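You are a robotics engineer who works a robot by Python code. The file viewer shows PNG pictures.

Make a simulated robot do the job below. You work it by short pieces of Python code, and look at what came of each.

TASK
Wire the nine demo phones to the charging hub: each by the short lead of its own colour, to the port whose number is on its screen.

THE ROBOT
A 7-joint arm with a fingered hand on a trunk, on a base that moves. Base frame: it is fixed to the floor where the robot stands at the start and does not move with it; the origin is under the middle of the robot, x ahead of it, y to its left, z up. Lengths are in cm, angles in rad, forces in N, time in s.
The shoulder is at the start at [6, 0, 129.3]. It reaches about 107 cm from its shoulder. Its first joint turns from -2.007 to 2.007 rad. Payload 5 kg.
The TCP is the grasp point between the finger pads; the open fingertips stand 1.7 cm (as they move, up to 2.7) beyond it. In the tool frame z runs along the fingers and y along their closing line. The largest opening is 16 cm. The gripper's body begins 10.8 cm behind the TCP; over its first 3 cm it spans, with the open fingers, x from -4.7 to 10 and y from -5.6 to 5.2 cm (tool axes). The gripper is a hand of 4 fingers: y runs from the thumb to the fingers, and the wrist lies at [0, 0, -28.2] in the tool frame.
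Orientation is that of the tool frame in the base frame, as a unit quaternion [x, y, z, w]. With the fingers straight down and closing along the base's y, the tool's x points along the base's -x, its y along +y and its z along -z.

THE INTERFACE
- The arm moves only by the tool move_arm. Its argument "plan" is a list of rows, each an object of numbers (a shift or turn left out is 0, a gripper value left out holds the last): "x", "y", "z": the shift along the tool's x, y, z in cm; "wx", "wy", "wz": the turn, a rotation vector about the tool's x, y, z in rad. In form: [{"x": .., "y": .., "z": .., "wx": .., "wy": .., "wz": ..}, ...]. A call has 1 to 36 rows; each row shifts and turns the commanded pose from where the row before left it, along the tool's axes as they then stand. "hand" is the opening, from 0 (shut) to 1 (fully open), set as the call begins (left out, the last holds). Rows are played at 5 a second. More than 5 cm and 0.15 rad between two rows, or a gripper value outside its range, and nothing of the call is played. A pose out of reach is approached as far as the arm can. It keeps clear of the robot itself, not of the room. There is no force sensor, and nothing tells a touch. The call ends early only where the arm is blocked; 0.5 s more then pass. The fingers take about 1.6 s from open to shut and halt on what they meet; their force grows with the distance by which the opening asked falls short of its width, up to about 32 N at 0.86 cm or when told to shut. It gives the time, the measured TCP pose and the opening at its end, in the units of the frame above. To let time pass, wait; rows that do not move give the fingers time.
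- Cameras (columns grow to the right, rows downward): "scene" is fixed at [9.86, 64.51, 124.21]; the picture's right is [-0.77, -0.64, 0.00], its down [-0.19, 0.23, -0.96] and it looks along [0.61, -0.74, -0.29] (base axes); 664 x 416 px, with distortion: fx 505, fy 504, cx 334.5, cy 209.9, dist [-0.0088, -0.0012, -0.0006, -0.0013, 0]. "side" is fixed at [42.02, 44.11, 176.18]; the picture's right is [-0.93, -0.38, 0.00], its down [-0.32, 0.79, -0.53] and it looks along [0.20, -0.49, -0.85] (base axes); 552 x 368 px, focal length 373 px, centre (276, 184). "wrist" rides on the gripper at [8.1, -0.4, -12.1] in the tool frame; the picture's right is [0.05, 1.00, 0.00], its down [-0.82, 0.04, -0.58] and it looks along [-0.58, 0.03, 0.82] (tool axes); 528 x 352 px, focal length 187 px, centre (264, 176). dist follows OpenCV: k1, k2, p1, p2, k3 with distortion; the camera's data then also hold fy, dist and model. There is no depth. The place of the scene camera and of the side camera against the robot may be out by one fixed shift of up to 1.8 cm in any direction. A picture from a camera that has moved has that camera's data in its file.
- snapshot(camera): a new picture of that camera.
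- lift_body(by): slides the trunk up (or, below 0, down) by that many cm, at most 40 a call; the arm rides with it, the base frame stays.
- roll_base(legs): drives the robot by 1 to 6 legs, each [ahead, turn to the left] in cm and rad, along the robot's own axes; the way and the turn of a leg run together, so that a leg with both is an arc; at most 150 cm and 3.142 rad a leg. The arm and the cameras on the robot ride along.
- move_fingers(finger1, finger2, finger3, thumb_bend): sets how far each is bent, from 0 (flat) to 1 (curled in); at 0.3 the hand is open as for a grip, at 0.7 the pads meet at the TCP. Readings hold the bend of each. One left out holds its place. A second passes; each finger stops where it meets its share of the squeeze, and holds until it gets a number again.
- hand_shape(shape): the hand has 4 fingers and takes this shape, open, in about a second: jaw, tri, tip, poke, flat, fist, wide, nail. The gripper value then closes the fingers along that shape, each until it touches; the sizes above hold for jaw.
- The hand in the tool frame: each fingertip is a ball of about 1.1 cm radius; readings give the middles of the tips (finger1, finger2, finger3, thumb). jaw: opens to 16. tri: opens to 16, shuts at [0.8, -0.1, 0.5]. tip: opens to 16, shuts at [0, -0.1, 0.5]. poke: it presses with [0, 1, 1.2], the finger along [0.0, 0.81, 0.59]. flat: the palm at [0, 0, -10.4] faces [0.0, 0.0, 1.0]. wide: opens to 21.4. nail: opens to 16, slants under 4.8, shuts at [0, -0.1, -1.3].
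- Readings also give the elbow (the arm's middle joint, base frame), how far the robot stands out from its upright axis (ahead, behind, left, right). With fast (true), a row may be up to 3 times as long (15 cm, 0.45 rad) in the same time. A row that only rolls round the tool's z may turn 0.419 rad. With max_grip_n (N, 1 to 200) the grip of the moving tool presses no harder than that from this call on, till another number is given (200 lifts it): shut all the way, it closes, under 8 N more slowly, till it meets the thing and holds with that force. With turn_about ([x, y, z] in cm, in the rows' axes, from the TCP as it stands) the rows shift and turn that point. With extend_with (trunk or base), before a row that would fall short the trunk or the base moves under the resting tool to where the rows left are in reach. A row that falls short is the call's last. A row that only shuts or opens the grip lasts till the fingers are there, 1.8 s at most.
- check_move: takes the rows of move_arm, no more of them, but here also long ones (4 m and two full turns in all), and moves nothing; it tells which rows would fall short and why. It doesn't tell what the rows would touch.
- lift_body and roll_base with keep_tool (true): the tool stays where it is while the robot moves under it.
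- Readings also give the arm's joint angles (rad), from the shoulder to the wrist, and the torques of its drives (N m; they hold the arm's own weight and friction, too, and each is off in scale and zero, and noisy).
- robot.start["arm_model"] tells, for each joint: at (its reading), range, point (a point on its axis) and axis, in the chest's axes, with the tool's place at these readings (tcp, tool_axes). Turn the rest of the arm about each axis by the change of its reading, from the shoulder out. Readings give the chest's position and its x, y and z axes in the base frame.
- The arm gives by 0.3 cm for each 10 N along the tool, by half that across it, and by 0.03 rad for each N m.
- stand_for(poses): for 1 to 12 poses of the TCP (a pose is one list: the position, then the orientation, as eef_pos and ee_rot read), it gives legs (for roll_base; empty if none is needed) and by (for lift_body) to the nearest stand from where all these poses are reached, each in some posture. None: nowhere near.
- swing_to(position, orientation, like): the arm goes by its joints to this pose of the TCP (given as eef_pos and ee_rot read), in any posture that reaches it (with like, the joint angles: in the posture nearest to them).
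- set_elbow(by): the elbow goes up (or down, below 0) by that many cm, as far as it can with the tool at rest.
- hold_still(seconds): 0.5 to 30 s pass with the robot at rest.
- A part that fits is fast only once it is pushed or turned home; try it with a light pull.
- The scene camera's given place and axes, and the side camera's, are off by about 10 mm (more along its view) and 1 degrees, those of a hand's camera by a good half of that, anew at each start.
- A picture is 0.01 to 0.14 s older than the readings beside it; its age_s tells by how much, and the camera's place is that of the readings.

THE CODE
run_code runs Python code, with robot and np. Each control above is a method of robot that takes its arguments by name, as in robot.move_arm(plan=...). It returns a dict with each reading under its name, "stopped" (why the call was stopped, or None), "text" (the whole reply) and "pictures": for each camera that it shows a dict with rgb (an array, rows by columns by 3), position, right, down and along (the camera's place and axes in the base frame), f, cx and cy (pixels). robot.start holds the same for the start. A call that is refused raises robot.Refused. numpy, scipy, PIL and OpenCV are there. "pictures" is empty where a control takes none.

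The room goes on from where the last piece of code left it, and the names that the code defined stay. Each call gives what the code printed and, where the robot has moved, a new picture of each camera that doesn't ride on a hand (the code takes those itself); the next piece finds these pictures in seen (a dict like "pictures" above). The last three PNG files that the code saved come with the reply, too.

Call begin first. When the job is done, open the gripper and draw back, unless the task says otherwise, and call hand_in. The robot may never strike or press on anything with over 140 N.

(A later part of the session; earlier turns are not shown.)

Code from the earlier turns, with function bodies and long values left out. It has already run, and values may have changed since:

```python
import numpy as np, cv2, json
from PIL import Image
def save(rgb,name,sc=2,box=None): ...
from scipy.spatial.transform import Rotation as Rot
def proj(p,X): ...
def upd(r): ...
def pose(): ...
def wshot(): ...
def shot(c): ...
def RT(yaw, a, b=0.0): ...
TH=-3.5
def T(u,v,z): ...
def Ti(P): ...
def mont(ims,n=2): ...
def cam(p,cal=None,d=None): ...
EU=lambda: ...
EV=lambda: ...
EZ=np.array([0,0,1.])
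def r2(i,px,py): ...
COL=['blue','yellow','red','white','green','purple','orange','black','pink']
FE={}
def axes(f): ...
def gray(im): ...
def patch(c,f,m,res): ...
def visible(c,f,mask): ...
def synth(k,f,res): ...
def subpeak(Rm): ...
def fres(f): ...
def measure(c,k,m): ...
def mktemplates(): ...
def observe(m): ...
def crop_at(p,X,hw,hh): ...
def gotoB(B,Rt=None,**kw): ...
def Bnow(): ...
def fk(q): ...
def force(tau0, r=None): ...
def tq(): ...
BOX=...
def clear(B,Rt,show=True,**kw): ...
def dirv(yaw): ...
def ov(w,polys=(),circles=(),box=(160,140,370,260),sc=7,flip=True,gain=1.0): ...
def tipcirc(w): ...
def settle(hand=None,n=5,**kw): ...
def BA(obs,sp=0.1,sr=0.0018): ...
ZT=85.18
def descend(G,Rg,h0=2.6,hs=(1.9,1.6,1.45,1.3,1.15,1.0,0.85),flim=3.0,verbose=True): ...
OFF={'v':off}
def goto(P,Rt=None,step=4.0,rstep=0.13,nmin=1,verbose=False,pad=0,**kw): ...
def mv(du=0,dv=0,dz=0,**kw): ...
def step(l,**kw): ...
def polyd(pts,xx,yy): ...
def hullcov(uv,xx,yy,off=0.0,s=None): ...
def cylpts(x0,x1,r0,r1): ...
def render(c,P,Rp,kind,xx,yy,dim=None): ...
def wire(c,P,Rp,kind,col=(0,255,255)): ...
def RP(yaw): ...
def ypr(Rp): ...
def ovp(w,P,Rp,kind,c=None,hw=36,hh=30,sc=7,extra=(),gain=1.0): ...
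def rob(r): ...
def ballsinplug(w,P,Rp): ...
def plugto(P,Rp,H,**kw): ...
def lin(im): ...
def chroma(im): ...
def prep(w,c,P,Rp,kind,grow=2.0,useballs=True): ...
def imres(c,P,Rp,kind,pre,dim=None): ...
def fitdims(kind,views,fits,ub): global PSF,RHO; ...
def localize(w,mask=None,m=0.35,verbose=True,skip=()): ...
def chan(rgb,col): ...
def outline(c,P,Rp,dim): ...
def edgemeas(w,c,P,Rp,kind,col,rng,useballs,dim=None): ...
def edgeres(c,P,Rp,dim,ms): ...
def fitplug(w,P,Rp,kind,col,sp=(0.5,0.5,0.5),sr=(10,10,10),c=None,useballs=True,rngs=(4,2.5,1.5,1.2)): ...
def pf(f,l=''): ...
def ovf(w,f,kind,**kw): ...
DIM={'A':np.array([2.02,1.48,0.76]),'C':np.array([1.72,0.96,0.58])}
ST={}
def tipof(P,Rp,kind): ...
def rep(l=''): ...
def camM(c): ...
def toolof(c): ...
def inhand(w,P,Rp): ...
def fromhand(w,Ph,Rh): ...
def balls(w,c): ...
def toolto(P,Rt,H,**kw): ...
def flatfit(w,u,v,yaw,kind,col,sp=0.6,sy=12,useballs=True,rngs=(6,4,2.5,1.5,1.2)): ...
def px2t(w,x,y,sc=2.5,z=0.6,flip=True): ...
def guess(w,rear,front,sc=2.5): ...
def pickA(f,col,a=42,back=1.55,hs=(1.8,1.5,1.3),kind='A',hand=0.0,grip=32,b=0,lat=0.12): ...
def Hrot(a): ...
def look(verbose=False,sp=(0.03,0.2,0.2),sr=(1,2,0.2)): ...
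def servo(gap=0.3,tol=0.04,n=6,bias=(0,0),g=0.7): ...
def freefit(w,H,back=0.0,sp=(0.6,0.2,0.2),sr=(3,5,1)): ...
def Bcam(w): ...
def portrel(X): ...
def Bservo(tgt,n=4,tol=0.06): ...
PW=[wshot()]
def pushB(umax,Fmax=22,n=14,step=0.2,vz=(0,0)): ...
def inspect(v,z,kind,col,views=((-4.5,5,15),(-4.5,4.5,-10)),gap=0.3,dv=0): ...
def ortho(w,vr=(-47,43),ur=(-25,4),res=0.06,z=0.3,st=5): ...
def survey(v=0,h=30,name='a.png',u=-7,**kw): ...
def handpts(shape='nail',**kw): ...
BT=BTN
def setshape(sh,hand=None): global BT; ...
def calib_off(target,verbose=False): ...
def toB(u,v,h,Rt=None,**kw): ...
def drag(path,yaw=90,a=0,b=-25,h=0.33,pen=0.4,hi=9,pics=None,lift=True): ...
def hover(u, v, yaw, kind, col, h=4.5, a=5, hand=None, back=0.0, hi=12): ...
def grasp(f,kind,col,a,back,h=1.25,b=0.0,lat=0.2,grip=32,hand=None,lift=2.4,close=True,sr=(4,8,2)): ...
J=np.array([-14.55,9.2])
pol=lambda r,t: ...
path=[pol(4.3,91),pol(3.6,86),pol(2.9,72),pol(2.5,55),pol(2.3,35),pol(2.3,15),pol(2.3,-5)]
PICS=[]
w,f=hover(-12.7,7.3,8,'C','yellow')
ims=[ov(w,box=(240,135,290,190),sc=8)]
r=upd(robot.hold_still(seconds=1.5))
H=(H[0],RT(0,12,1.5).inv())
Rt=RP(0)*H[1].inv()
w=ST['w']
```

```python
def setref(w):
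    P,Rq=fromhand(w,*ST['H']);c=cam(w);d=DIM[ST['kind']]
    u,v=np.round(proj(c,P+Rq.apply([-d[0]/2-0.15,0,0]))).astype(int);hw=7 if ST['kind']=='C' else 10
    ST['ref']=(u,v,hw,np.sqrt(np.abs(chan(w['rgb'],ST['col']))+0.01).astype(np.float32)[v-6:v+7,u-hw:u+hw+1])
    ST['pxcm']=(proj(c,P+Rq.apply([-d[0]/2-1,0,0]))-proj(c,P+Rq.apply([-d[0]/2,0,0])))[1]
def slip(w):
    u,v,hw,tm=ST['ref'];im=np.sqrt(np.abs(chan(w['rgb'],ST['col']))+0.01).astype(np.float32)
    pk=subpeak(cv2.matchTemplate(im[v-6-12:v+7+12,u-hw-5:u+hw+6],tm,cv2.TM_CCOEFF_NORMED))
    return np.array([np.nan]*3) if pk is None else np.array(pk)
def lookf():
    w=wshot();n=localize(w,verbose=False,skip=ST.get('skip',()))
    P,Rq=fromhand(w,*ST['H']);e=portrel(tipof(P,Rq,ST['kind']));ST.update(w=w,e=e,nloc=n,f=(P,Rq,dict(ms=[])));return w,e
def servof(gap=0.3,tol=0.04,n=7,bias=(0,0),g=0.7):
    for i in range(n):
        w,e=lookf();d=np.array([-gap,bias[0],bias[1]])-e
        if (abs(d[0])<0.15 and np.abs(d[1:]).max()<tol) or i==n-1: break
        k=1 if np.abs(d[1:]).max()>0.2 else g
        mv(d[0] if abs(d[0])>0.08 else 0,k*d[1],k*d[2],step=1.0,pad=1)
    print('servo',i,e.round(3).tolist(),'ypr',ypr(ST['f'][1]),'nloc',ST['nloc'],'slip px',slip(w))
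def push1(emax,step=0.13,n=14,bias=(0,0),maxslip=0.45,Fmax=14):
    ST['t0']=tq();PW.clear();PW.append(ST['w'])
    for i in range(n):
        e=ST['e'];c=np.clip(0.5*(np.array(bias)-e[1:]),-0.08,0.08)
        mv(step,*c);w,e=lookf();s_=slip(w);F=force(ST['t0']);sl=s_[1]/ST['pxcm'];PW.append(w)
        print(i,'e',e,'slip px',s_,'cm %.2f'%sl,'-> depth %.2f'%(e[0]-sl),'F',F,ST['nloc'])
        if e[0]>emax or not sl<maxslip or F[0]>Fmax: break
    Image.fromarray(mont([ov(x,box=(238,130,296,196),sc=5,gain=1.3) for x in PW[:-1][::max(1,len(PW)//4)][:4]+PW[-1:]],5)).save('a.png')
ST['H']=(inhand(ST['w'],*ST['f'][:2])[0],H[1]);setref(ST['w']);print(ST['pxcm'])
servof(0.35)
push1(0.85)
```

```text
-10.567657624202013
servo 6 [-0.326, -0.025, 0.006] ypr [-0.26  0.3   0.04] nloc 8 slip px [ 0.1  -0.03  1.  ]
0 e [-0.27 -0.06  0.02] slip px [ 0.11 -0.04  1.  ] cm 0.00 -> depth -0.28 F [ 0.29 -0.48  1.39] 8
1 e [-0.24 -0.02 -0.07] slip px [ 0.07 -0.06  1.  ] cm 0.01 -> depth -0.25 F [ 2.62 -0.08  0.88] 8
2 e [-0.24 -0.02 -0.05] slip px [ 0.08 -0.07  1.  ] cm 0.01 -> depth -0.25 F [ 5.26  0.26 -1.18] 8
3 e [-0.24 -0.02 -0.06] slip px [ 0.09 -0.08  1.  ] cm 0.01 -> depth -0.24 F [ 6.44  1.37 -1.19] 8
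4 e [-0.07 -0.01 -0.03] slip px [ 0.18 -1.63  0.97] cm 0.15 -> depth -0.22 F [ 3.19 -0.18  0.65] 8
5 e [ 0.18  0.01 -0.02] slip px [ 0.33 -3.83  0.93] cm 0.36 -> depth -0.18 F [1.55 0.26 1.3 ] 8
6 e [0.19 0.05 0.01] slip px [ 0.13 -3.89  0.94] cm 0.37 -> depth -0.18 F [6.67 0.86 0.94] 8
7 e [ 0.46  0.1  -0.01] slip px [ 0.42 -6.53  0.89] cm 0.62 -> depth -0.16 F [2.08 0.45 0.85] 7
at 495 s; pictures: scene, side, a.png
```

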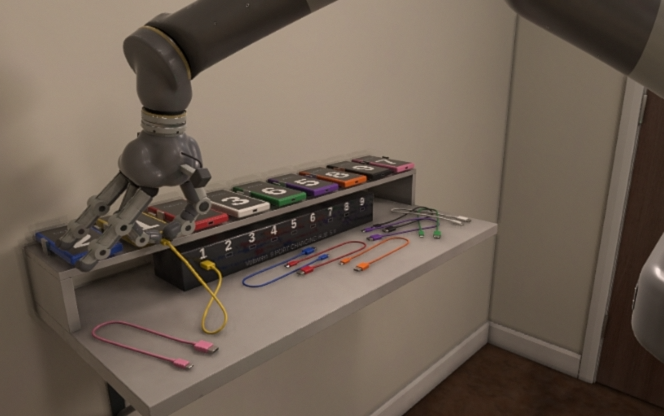

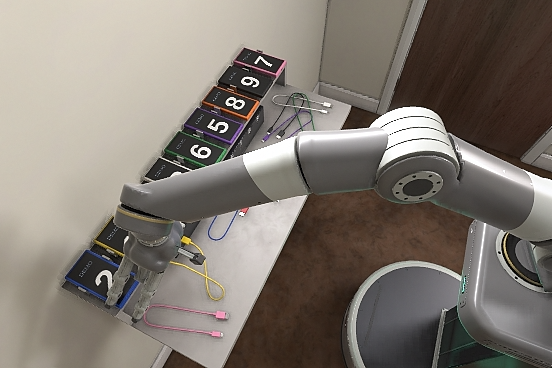

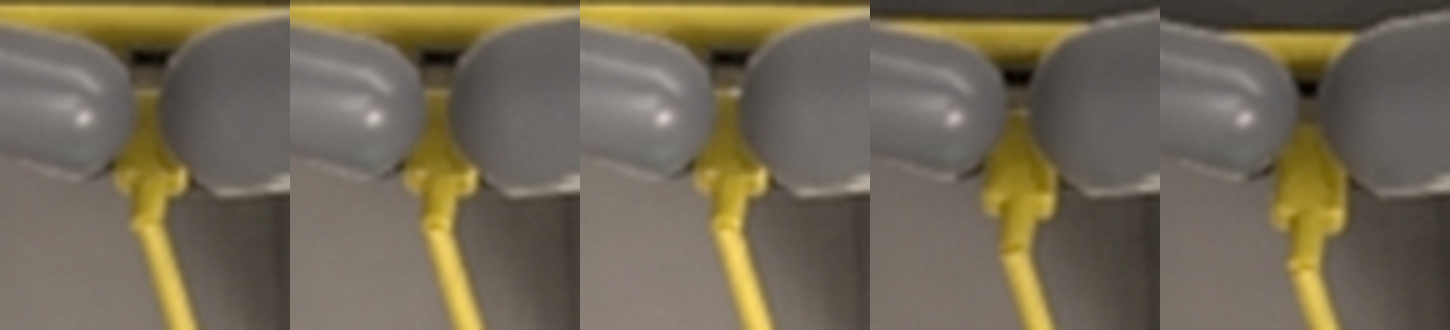

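```python
def portwire(c,kind,X=None):
    X=ST['port'] if X is None else X;a,b=(0.44,0.15) if kind=='C' else (0.62,0.24)
    return [(proj(c,np.array([X+i*a*EV()+j*b*EZ for i,j in((1,1),(-1,1),(-1,-1),(1,-1),(1,1))])),(0,255,0))]
ims=[]
for x in (PW[0],PW[3],PW[-1]):
    c=cam(x);ims.append(ov(x,portwire(c,'C')+(wire(c,*fromhand(x,*ST['H']),'C') if x is not PW[-1] else []),box=(248,158,284,196),sc=14,gain=1.6))
    ims.append(ov(x,box=(248,158,284,196),sc=14,gain=1.6))
Image.fromarray(mont(ims[0::2]+ims[1::2],3)).save('a.png')
print(Ti(cam(PW[3])['position'])-Ti(ST['port']))
```

```text
[-12.04  -0.93  10.26]
at 495 s; pictures: a.png
```

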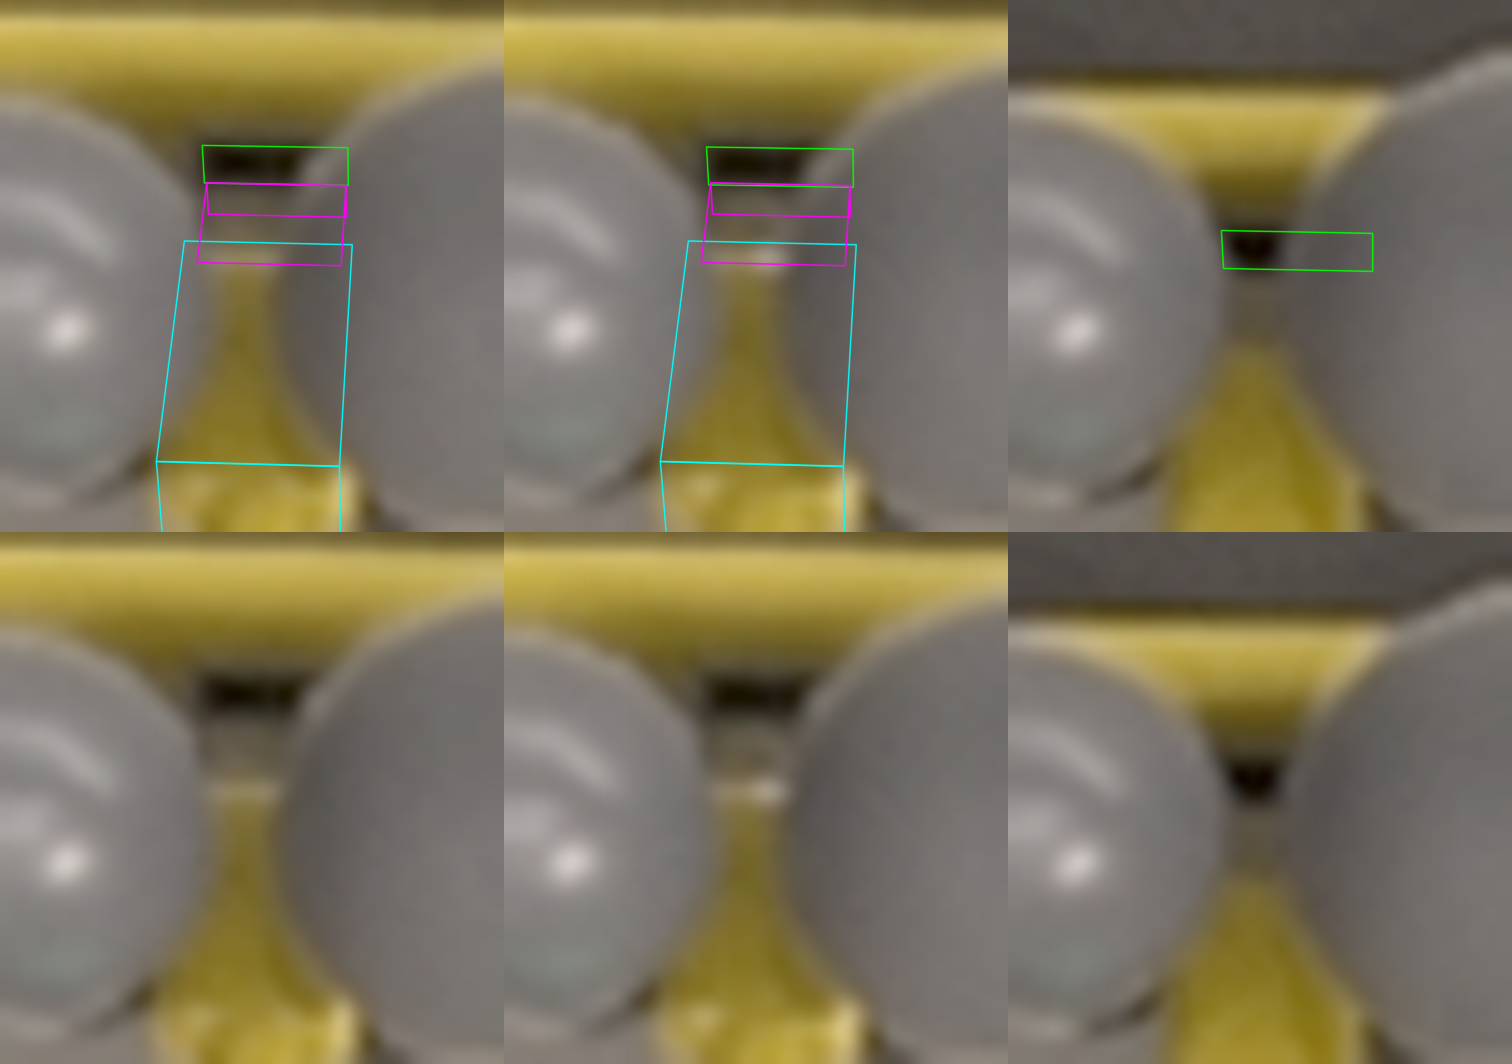

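```python
for i in range(6):
    mv(-0.13);w,e=lookf();s_=slip(w);F=force(ST['t0']);sl=s_[1]/ST['pxcm']
    print(i,'e',e,'slip px',s_,'cm %.2f'%sl,'-> depth %.2f'%(e[0]-sl),'F',F,ST['nloc'])
Image.fromarray(ov(w,portwire(cam(w),'C'),box=(238,140,296,196),sc=12,gain=1.5)).save('a.png')
```

```text
0 e [ 0.53  0.08 -0.02] slip px [ 0.25 -7.52  0.9 ] cm 0.71 -> depth -0.18 F [-2.46 -0.38  2.14] 6
1 e [0.46 0.01 0.07] slip px [ 0.27 -7.53  0.9 ] cm 0.71 -> depth -0.26 F [-1.96 -1.05  1.94] 8
2 e [ 0.38  0.01 -0.01] slip px [ 0.29 -7.52  0.89] cm 0.71 -> depth -0.33 F [-2.65 -0.96  2.04] 8
3 e [ 0.25  0.04 -0.04] slip px [ 0.29 -7.51  0.89] cm 0.71 -> depth -0.46 F [-1.72 -0.1   1.54] 8
4 e [ 0.13  0.05 -0.02] slip px [ 0.09 -7.5   0.89] cm 0.71 -> depth -0.58 F [-1.82 -0.96  0.79] 8
5 e [-0.08 -0.02  0.02] slip px [ 0.1  -7.5   0.89] cm 0.71 -> depth -0.79 F [-0.17  0.43  0.01] 8
at 498 s; pictures: scene, side, a.png
```

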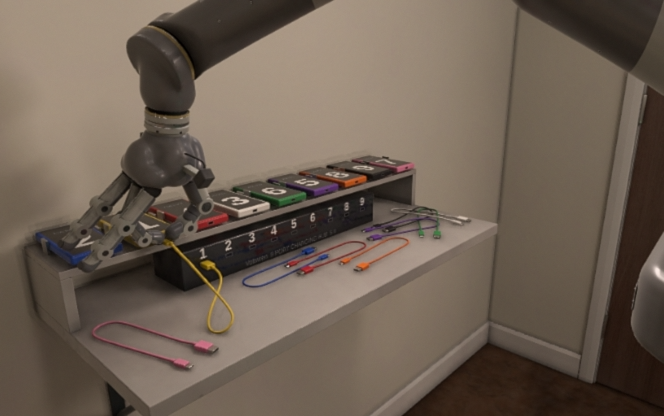

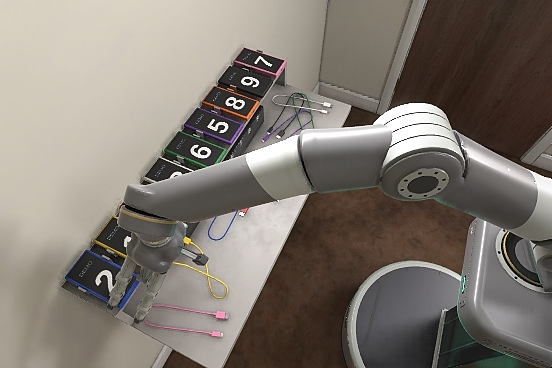

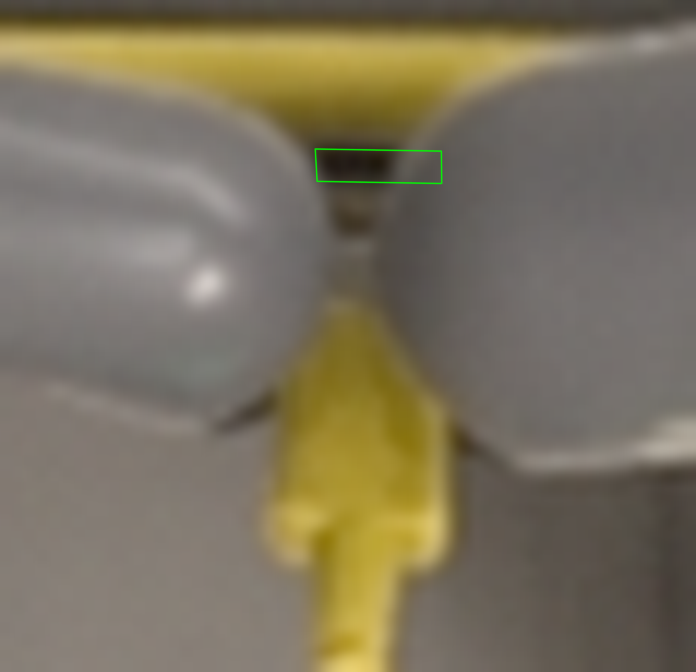

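```python
def place(u,v,yaw,H,kind,hz=0.06,open_=0.13,up=4):
    plugto(T(u,v,ZT+DIM[kind][2]/2+2.0),RP(yaw),H,step=2.0,rstep=0.08,pad=1);w=calib_off(None)
    plugto(T(u,v,ZT+DIM[kind][2]/2+hz),RP(yaw),H,step=0.6,pad=1)
    settle(open_);mv(dz=up,step=1.3,pad=1)
Hs=(ST['H'][0]+ST['H'][1].apply([-0.71,0,0]),ST['H'][1])
mv(-3.5,step=1.5)
plugto(T(-11,12,94),RP(0),Hs,step=2)
place(-12.5,8,-5,Hs,'C')
w,f=hover(-12.5,8,-5,'C','yellow',hand=0.12)
save(w['rgb'][::-1,::-1],'b.png',2)
Image.fromarray(ovf(w,f,'C',hw=50,hh=40,sc=5)).save('a.png')
```

```text
hover [-12.27   8.27  85.47] [-6.14 -0.   -0.  ] rms 0.19 n 36 dx [ 0.    0.    0.   -0.    0.    0.07]
at 510 s; pictures: scene, side, b.png, a.png
```

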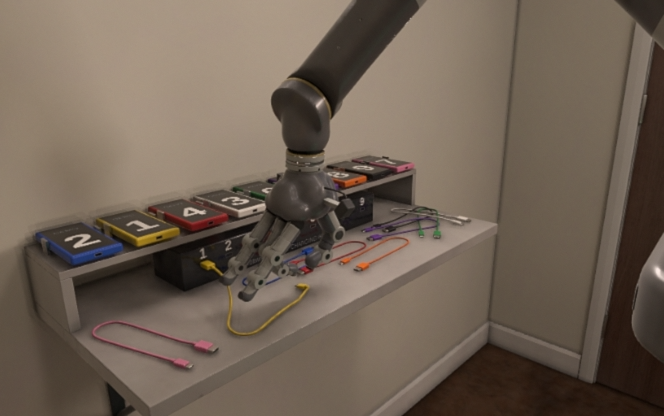

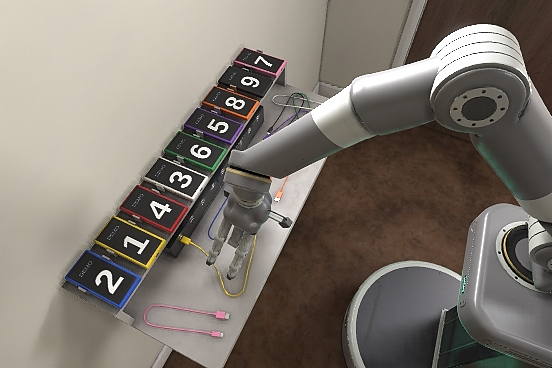

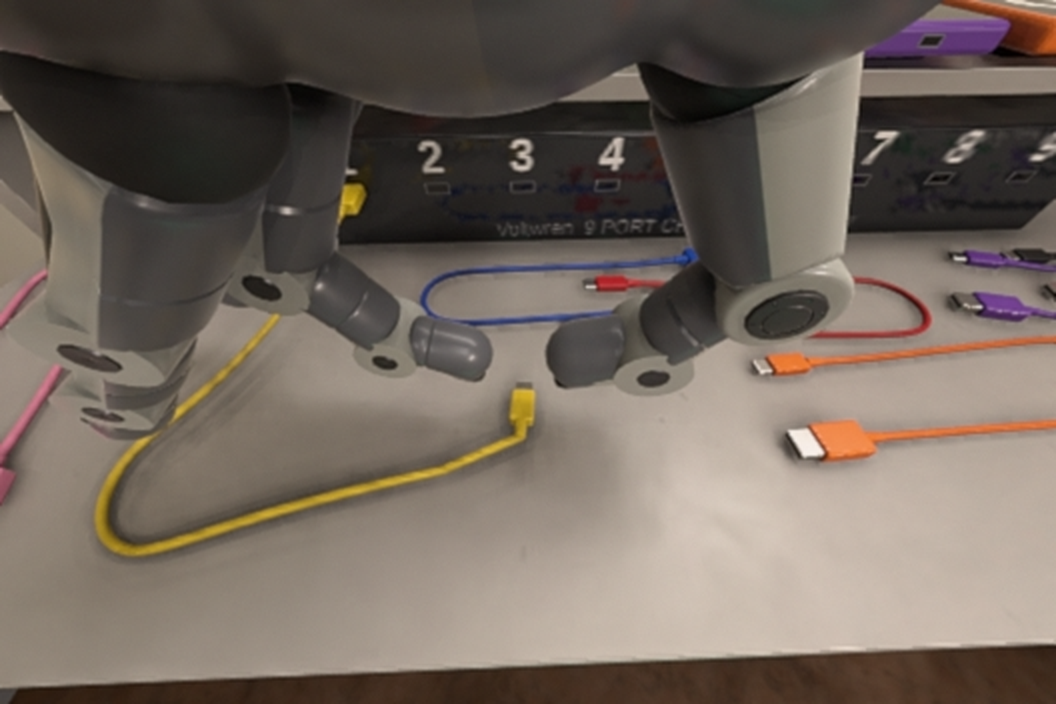

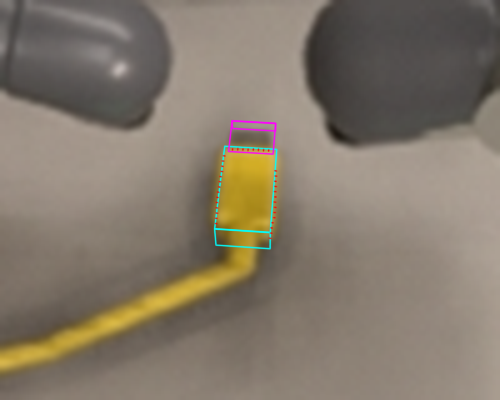

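```python
import inspect as _insp, time
print(BOX);print(COL)
print({k:Ti(f['X']).round(2).tolist() for k,f in FE.items()})
print(robot.start['text'][:3000] if 'text' in robot.start else robot.start.keys())
w_=wshot();Image.fromarray(w_['rgb'][::-1,::-1]).resize((1056,704),Image.LANCZOS).save('b.png')
Image.fromarray(shot('side')['rgb']).resize((1104,736),Image.LANCZOS).save('c.png')
Image.fromarray(shot('scene')['rgb']).resize((1328,832),Image.LANCZOS).save('d.png')
```

```text
{'table': (-21.5, 18, -45.1, 40.5, 83.2, 85.2), 'hub': (1.3, 9, -27.25, 22.35, 85.18, 91.9), 'shelf': (1.6, 18, -45.1, 40.5, 93.6, 94.8), 'phones': (1.3, 18, -43.4, 39, 94.8, 96.6), 'legL': (1.6, 18, 39, 40.5, 85.2, 94), 'legR': (1.6, 18, -45.1, -43.6, 85.2, 94), 'wall': (17, 30, -200, 200, 0, 300)}
['blue', 'yellow', 'red', 'white', 'green', 'purple', 'orange', 'black', 'pink']
{'H1': [1.3, 18.08, 90.56], 'HP1': [1.26, 18.29, 88.98], 'Pblue': [1.33, 35.12, 95.71], 'Dblue': [6.89, 35.05, 96.47], 'H2': [1.32, 12.87, 90.56], 'HP2': [1.27, 13.12, 88.97], 'Pyellow': [1.25, 25.69, 95.76], 'Dyellow': [6.96, 25.7, 96.43], 'H3': [1.3, 7.67, 90.55], 'HP3': [1.29, 7.92, 88.95], 'Pred': [1.28, 16.3, 95.75], 'Dred': [6.89, 16.43, 96.42], 'H4': [1.32, 2.66, 90.8], 'HP4': [1.29, 2.72, 88.94], 'Pwhite': [1.3, 6.91, 95.72], 'Dwhite': [6.8, 7.23, 96.41], 'H5': [1.33, -2.56, 90.78], 'HP5': [1.29, -2.47, 88.95], 'Pgreen': [1.31, -2.48, 95.72], 'Dgreen': [7.26, -2.4, 96.4], 'H6': [1.33, -7.78, 90.81], 'HP6': [1.31, -7.66, 88.93], 'Ppurple': [1.34, -11.87, 95.7], 'Dpurple': [7.18, -11.88, 96.39], 'H7': [1.36, -12.75, 90.83], 'HP7': [1.32, -12.86, 88.92], 'Porange': [1.35, -21.26, 95.69], 'Dorange': [7.16, -21.23, 96.37], 'H8': [1.36, -17.91, 90.87], 'HP8': [1.32, -18.04, 88.91], 'Pblack': [1.34, -30.65, 95.66], 'Dblack':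 [7.41, -30.45, 96.36], 'H9': [1.35, -23.19, 90.87], 'HP9': [1.34, -23.25, 88.89], 'Ppink': [1.37, -40.03, 95.65], 'Dpink': [6.85, -39.93, 96.34]}
clock: 0.0
eef_pos: [40.28, -32.29, 124.99]
ee_rot: [0.0, 1.0, 0.0, 0.0]
gripper_width: 15.99
shape: jaw
bend: [0.3, 0.3, 0.3, 0.3]
fingertips: [[2.97, 8.88, 0.61], [0.04, 8.99, 0.64], [-3.01, 9.02, 0.65], [-0.06, -9.21, 0.34]]
joint angles: [1.454, 0.216, 0.789, 1.864, -0.545, 1.332, -2.55]
joint torques: [1.35, -16.02, 1.82, -11.6, 0.03, -0.02, -0.06]
elbow: [10.24, -10.52, 166.62]
trunk travel left (down, up): [-90.2, 8.8]
robot x, y, heading: [-0.04, -0.21, 0.001]
stands out: [46.9, 30.2, 34.5, 43.2]
chest position: [0.08, -0.01, 129.32]
chest axes: [[1.0, 0.0, 0.0], [0.0, 1.0, 0.0], [0.0, 0.0, 1.0]]
at 510 s; pictures: b.png, c.png, d.png
```

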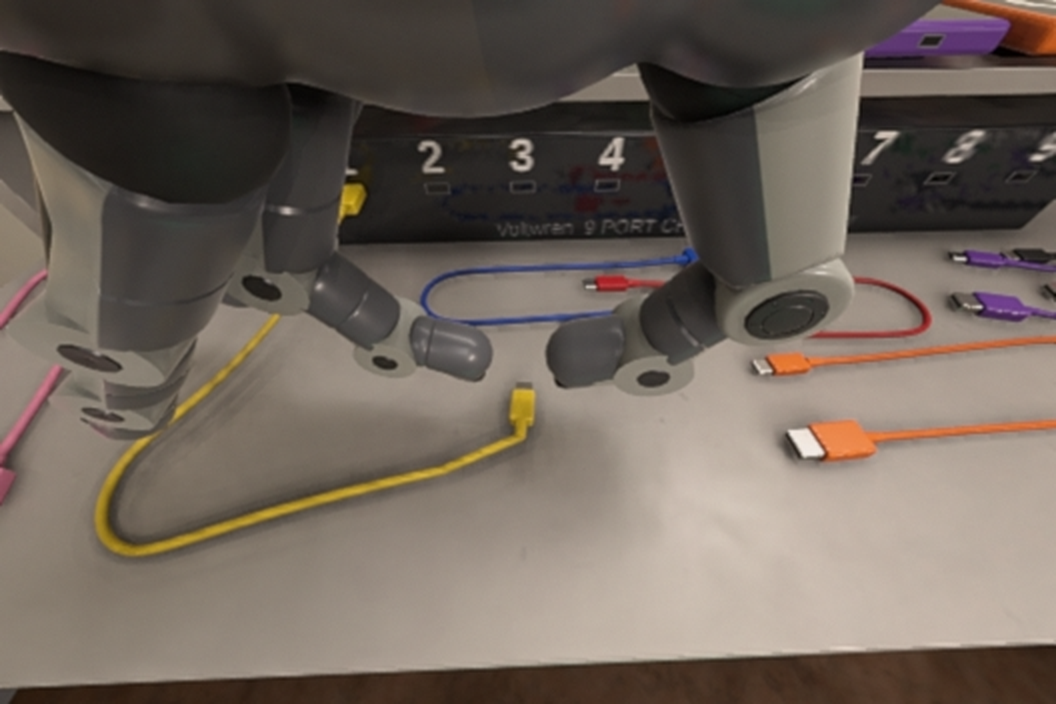

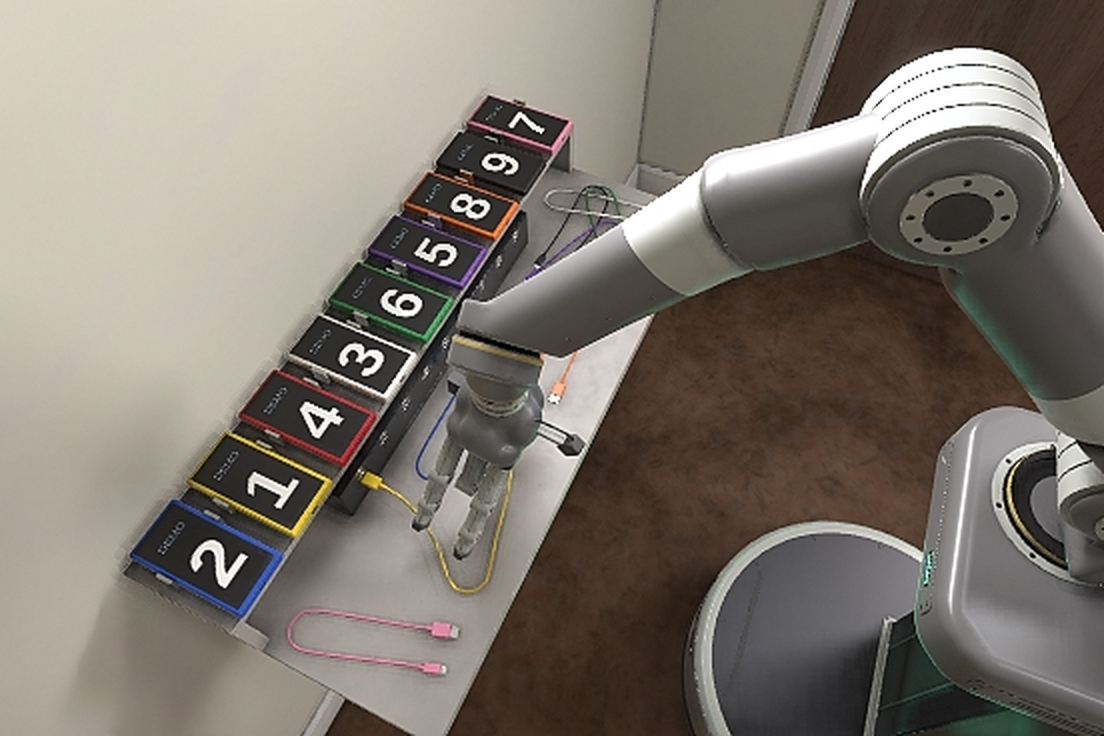

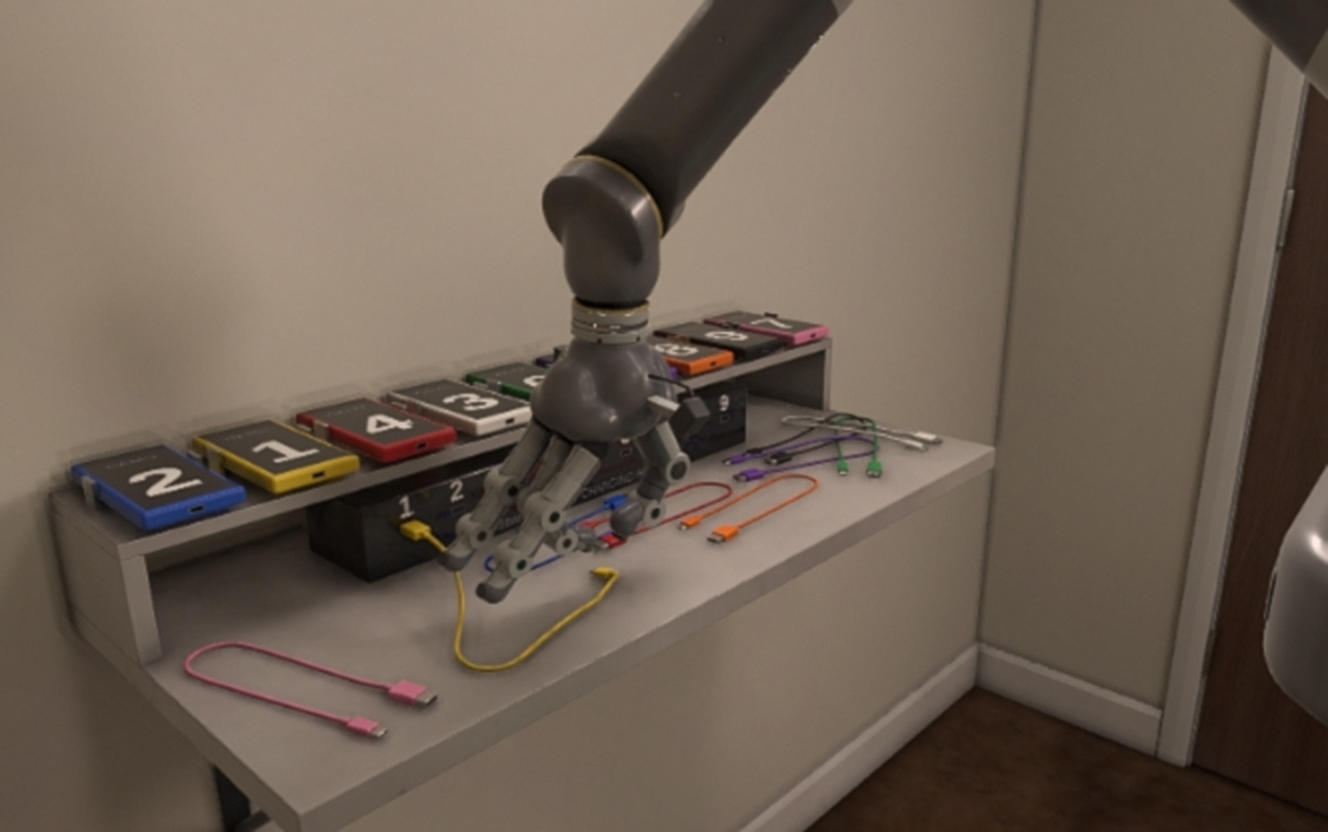

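```python
sc_=shot('scene')['rgb'];A=np.array(Image.fromarray(sc_[265:310,275:335]).resize((560,420),Image.LANCZOS))
localize(w_)
f2=fitplug(w_,f[0]+[0,0,0.2],f[1]*Rot.from_euler('y',15,degrees=True),'C','yellow',sp=(0.4,0.3,0.3),sr=(15,15,8));pf(f2)
Image.fromarray(np.hstack([A,ovf(w_,f,'C'),ovf(w_,f2,'C')])).save('a.png')
```

```text
loc ['H2', 'HP2', 'H3', 'HP3', 'H4', 'HP4', 'Ppurple', 'H8', 'HP8'] rms 0.09 d [0.1  0.02 0.21] [-0.02 -0.09  0.02]
 [-12.28   8.25  85.7 ] [ -4.92 -17.53  -2.54] rms 0.11 n 36 dx [-0.02 -0.01  0.02 -2.88  2.51  1.23]
at 510 s; pictures: a.png
```

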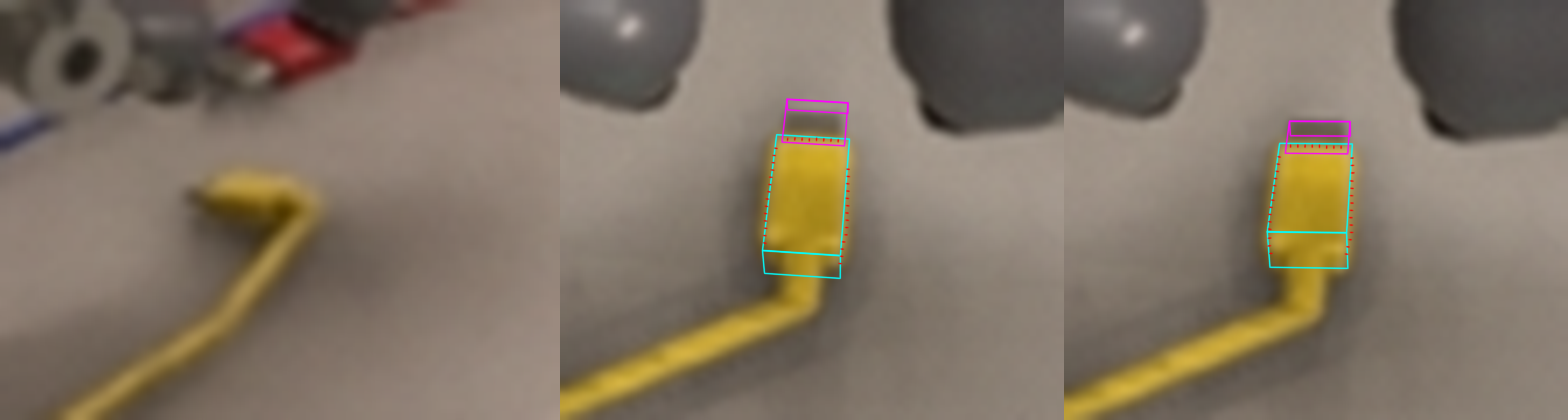

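```python
H=grasp(f2,'C','yellow',8,0.5,h=1.25,b=1.5,grip=5,lat=0.15,sr=(6,20,3))
mv(dz=2.5,step=1.0)
r=settle(0.0,max_grip_n=32);w1=wshot()
robot.move_fingers(finger1=0,finger3=0);r=upd(robot.hold_still(seconds=1.5));print(r['fingertips'],r['bend'])
w2=wshot();ims=[]
for x in (w1,w2):
    localize(x);P,Rq=fromhand(x,*H);f=fitplug(x,P,Rq,'C','yellow',sp=(0.2,0.3,0.2),sr=(8,20,5));pf(f);print(ballsinplug(x,*f[:2]).round(2).tolist());ims+=[ov(x,box=(228,125,300,195),sc=7,gain=1.3),ovf(x,f,'C',hh=35)]
Image.fromarray(mont(ims,2)).save('b.png')
```

```text
near [-12.38   8.26  85.73] [ -4.89 -17.53  -2.53] rms 0.18 n 36 dx [-0.11 -0.   -0.    0.   -0.    0.03]
open [-12.36   8.27  85.71] [ -4.73 -17.54  -2.48] rms 0.28 n 36 dx [ 0.03  0.01 -0.01  0.   -0.    0.19]
  balls [[-0.55, 2.13, 0.47], [-0.55, -2.09, 0.39]] F [-2.39  0.28  0.54] 8
  tips [[3.04, 11.22, -0.5], [0.05, 1.01, -1.21], [-3.0, 10.46, 0.08], [0.01, -1.55, -1.45]] 0.24 F [-1.79 -2.77 -5.48]
held [-12.28   8.45  85.96] [ -4.54 -20.02   0.65] rms 0.07 n 6 dx [-0.03 -0.   -0.03 -0.61 20.14  0.1 ]
held [-12.41   8.36  88.19] [ -4.94 -21.76   1.57] rms 0.16 n 6 dx [-0.04  0.01 -0.04  1.41 21.79 -0.24]
  balls [[-0.62, 1.18, 0.31], [-0.62, -1.34, 0.4]] [[3.01, 10.12, 0.21], [0.05, 1.01, -1.21], [-2.97, 10.05, 0.21], [0.02, -1.51, -1.3]]
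[[3.08, 12.68, -1.71], [0.04, 0.33, -1.61], [-3.02, 12.6, -1.8], [0.01, -1.28, -1.31]] [0.0, 0.78, 0.0, 0.85]
loc ['H2', 'HP2', 'H3', 'HP3', 'H4', 'HP4', 'Ppurple', 'H7', 'H8'] rms 0.10 d [ 0.08 -0.09  0.03] [-0.04 -0.01 -0.02]
 [-12.33   8.33  90.65] [ -4.93 -21.68   1.5 ] rms 9 n 0 dx [0. 0. 0. 0. 0. 0.]
[[-0.8, 0.5, 0.66], [-0.62, -1.11, 0.41]]
loc ['H2', 'HP2', 'H3', 'HP3', 'H4', 'HP4', 'Ppurple', 'H7', 'H8'] rms 0.10 d [ 0.08 -0.1   0.03] [-0.04 -0.01 -0.02]
 [-12.33   8.33  90.66] [ -4.92 -21.68   1.5 ] rms 9 n 0 dx [0. 0. 0. 0. 0. 0.]
[[-0.8, 0.5, 0.66], [-0.62, -1.11, 0.41]]
at 524 s; pictures: scene, side, a.png, b.png
```

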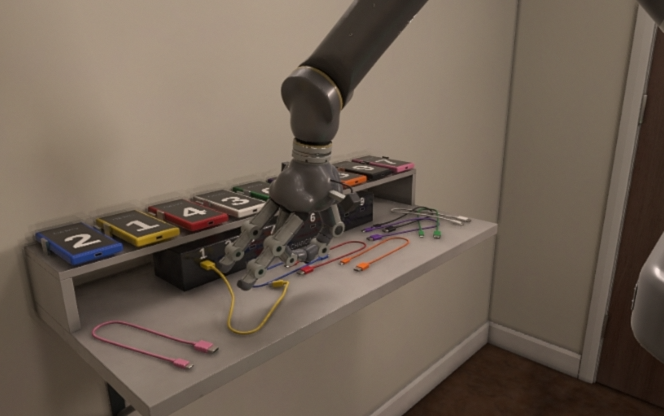

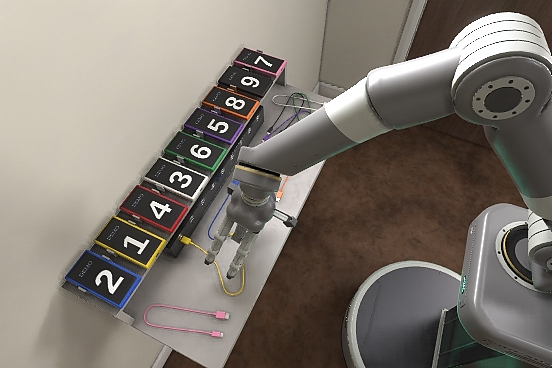

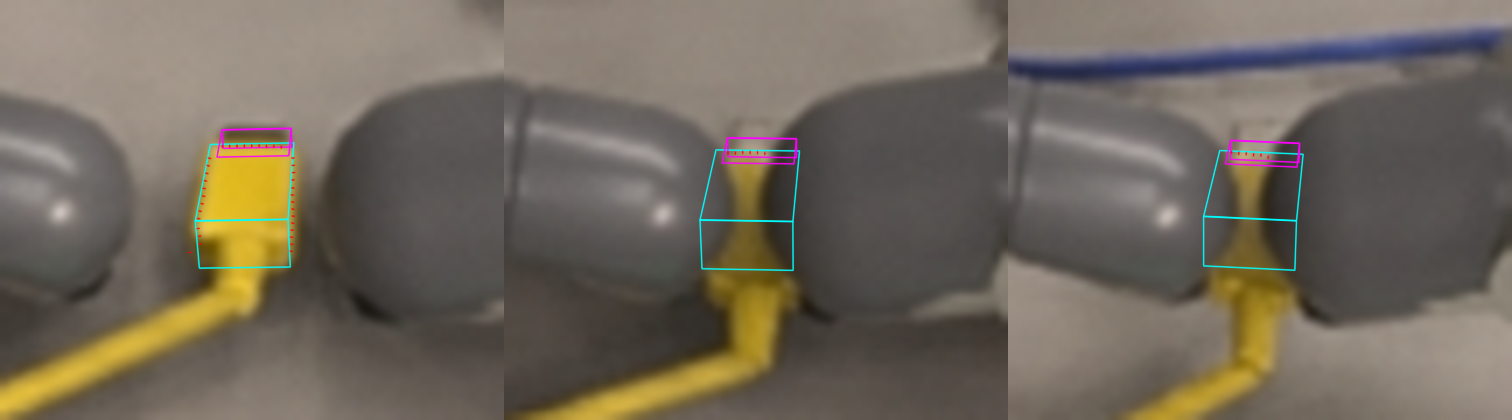

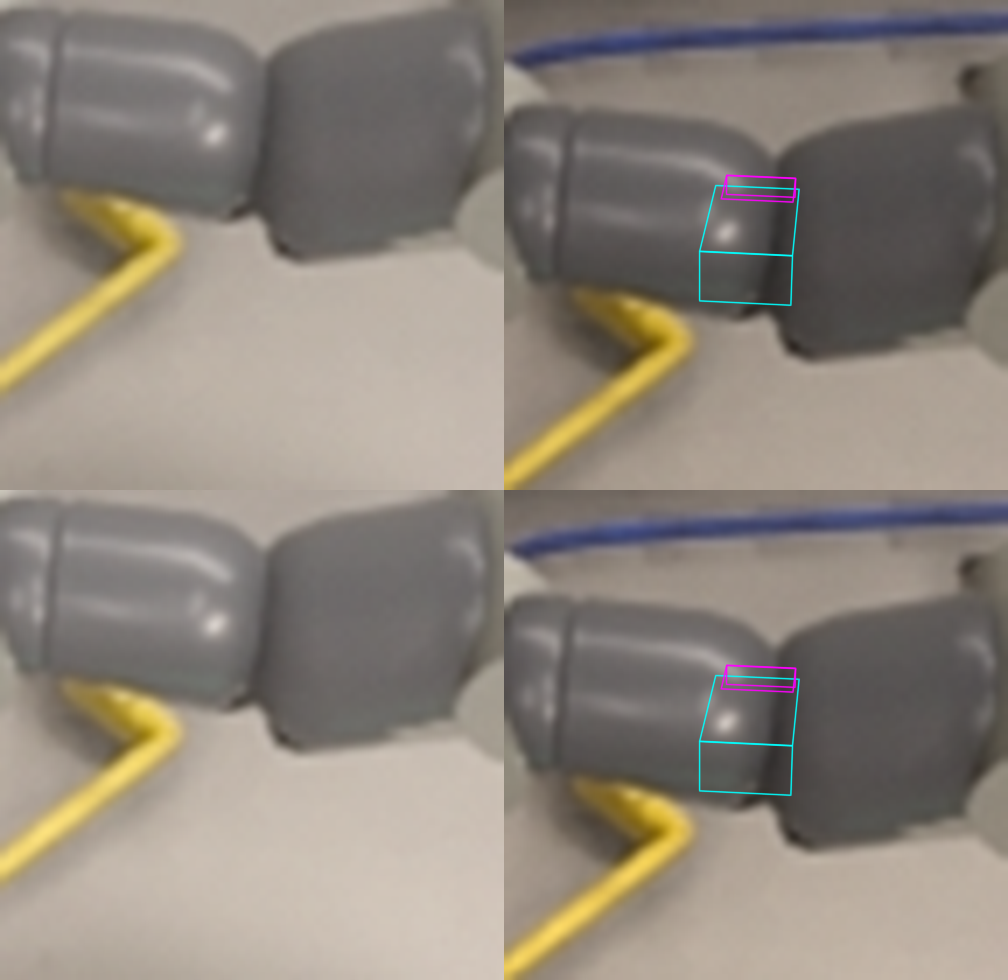

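```python
settle(0.12,max_grip_n=5)
toB(-14,11,7,RT(TH,5),pad=1);w=calib_off(None)
Image.fromarray(ortho(w,vr=(-5,30),ur=(-23,3),res=0.03,st=2)).save('a.png')
Image.fromarray(ov(w,box=(190,110,370,240),sc=6,gain=1.2)).save('b.png')
```

```text
at 527 s; pictures: scene, side, a.png, b.png
```

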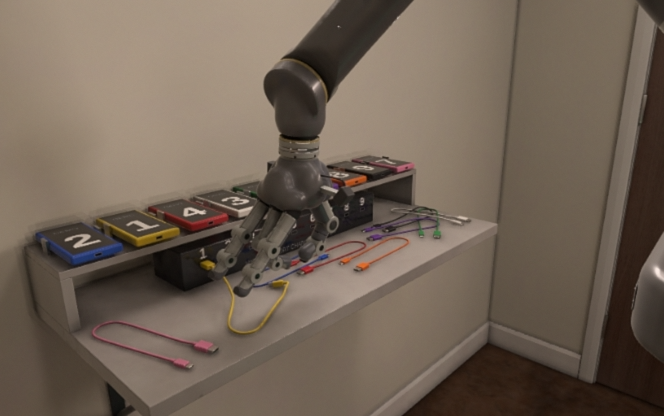

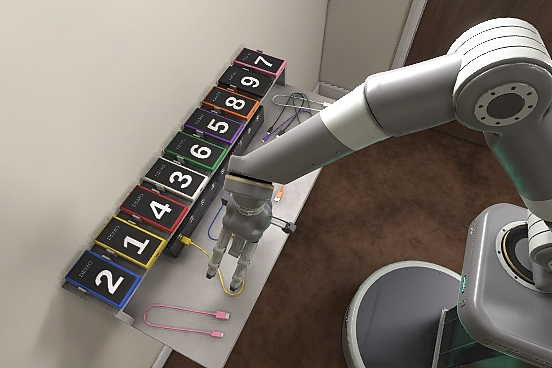

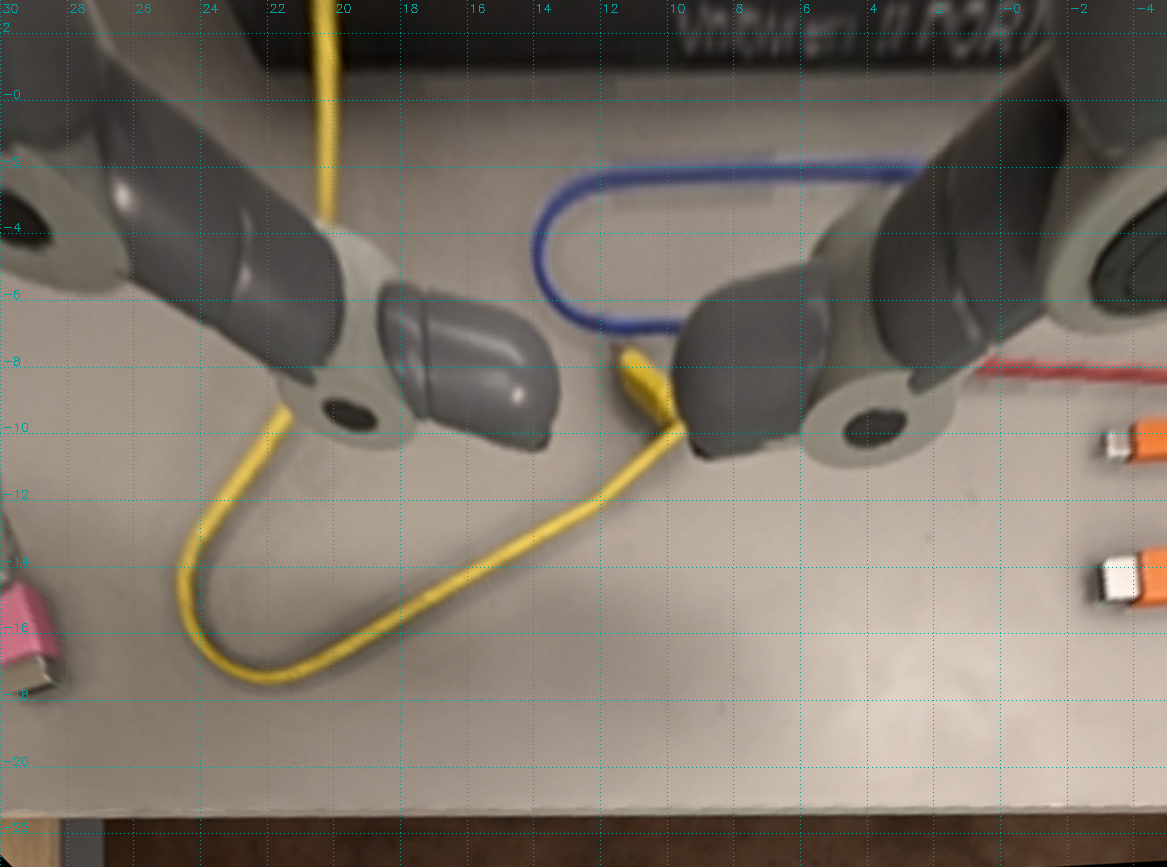

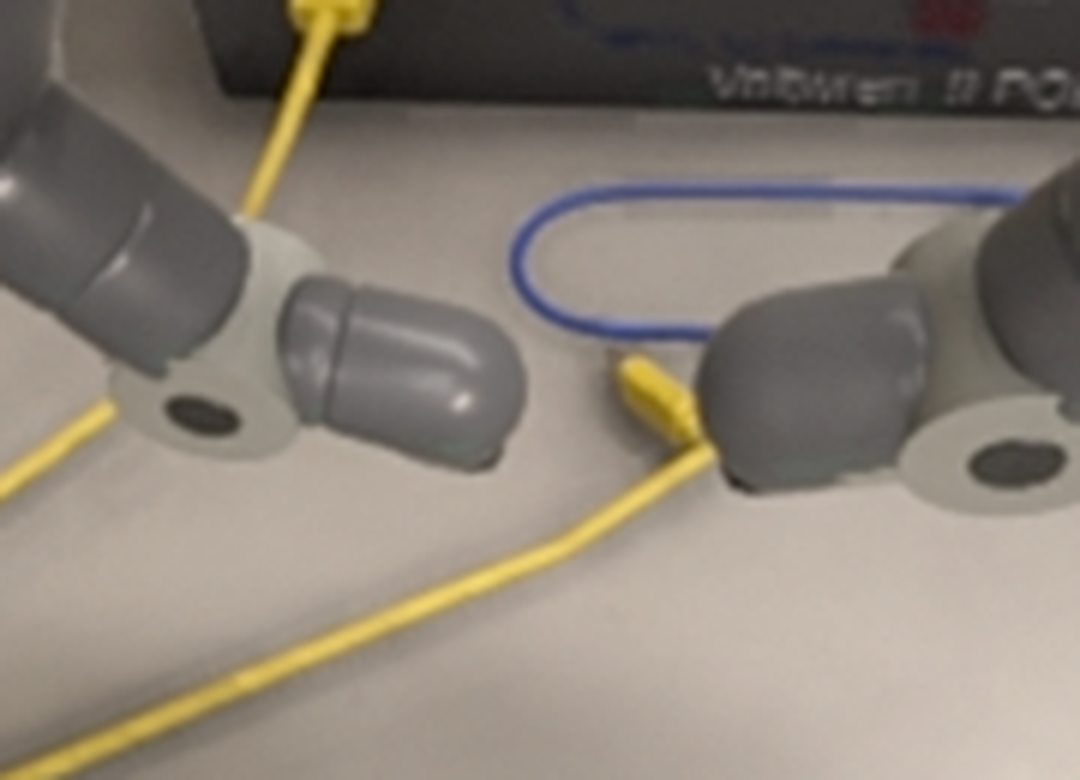

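```python
def viewat(X,yaw,a,dist=9.0,off=0.0,hmin=3.2):
    # put the camera so that X is seen below the finger tips (free part of the picture)
    R=RT(TH+yaw,a);B=np.array(X)+off*dirv(yaw);B[2]=ZT+hmin
    gotoB(B-OFF['v'],R,pad=1);return calib_off(None)
X=T(-8.9,10.5,ZT+0.5);VW=[]
for yaw,a,off,hm in((0,0,2.0,4),(40,0,2.0,4),(-30,0,2,4)):
    print(clear(X+off*dirv(yaw)+[0,0,hm-0.5],RT(TH+yaw,a)))
    VW.append(viewat(X,yaw,a,off=off,hmin=hm))
ims=[]
for x in VW:
    u,v=np.int32(proj(cam(x),X));ims.append(ov(x,box=(u-30,v-30,u+30,v+30),sc=8,gain=1.2))
Image.fromarray(mont(ims,3)).save('a.png')
```

```text
clear {}
{}
clear {}
{}
clear {'f3/hub': -1.1, 'f3/shelf': 0.0, 'f3/phones': 0.13}
{'f3/hub': -1.1, 'f3/shelf': 0.0, 'f3/phones': 0.13}
at [-7.98 10.17 87.74] err [-0.91  1.09  0.41] rot err(deg) [ 0.22 -0.07  4.54] q [-0.112, 0.84, 0.073, 1.435, -0.335, 1.016, -1.133]
at 532 s; pictures: scene, side, a.png
```

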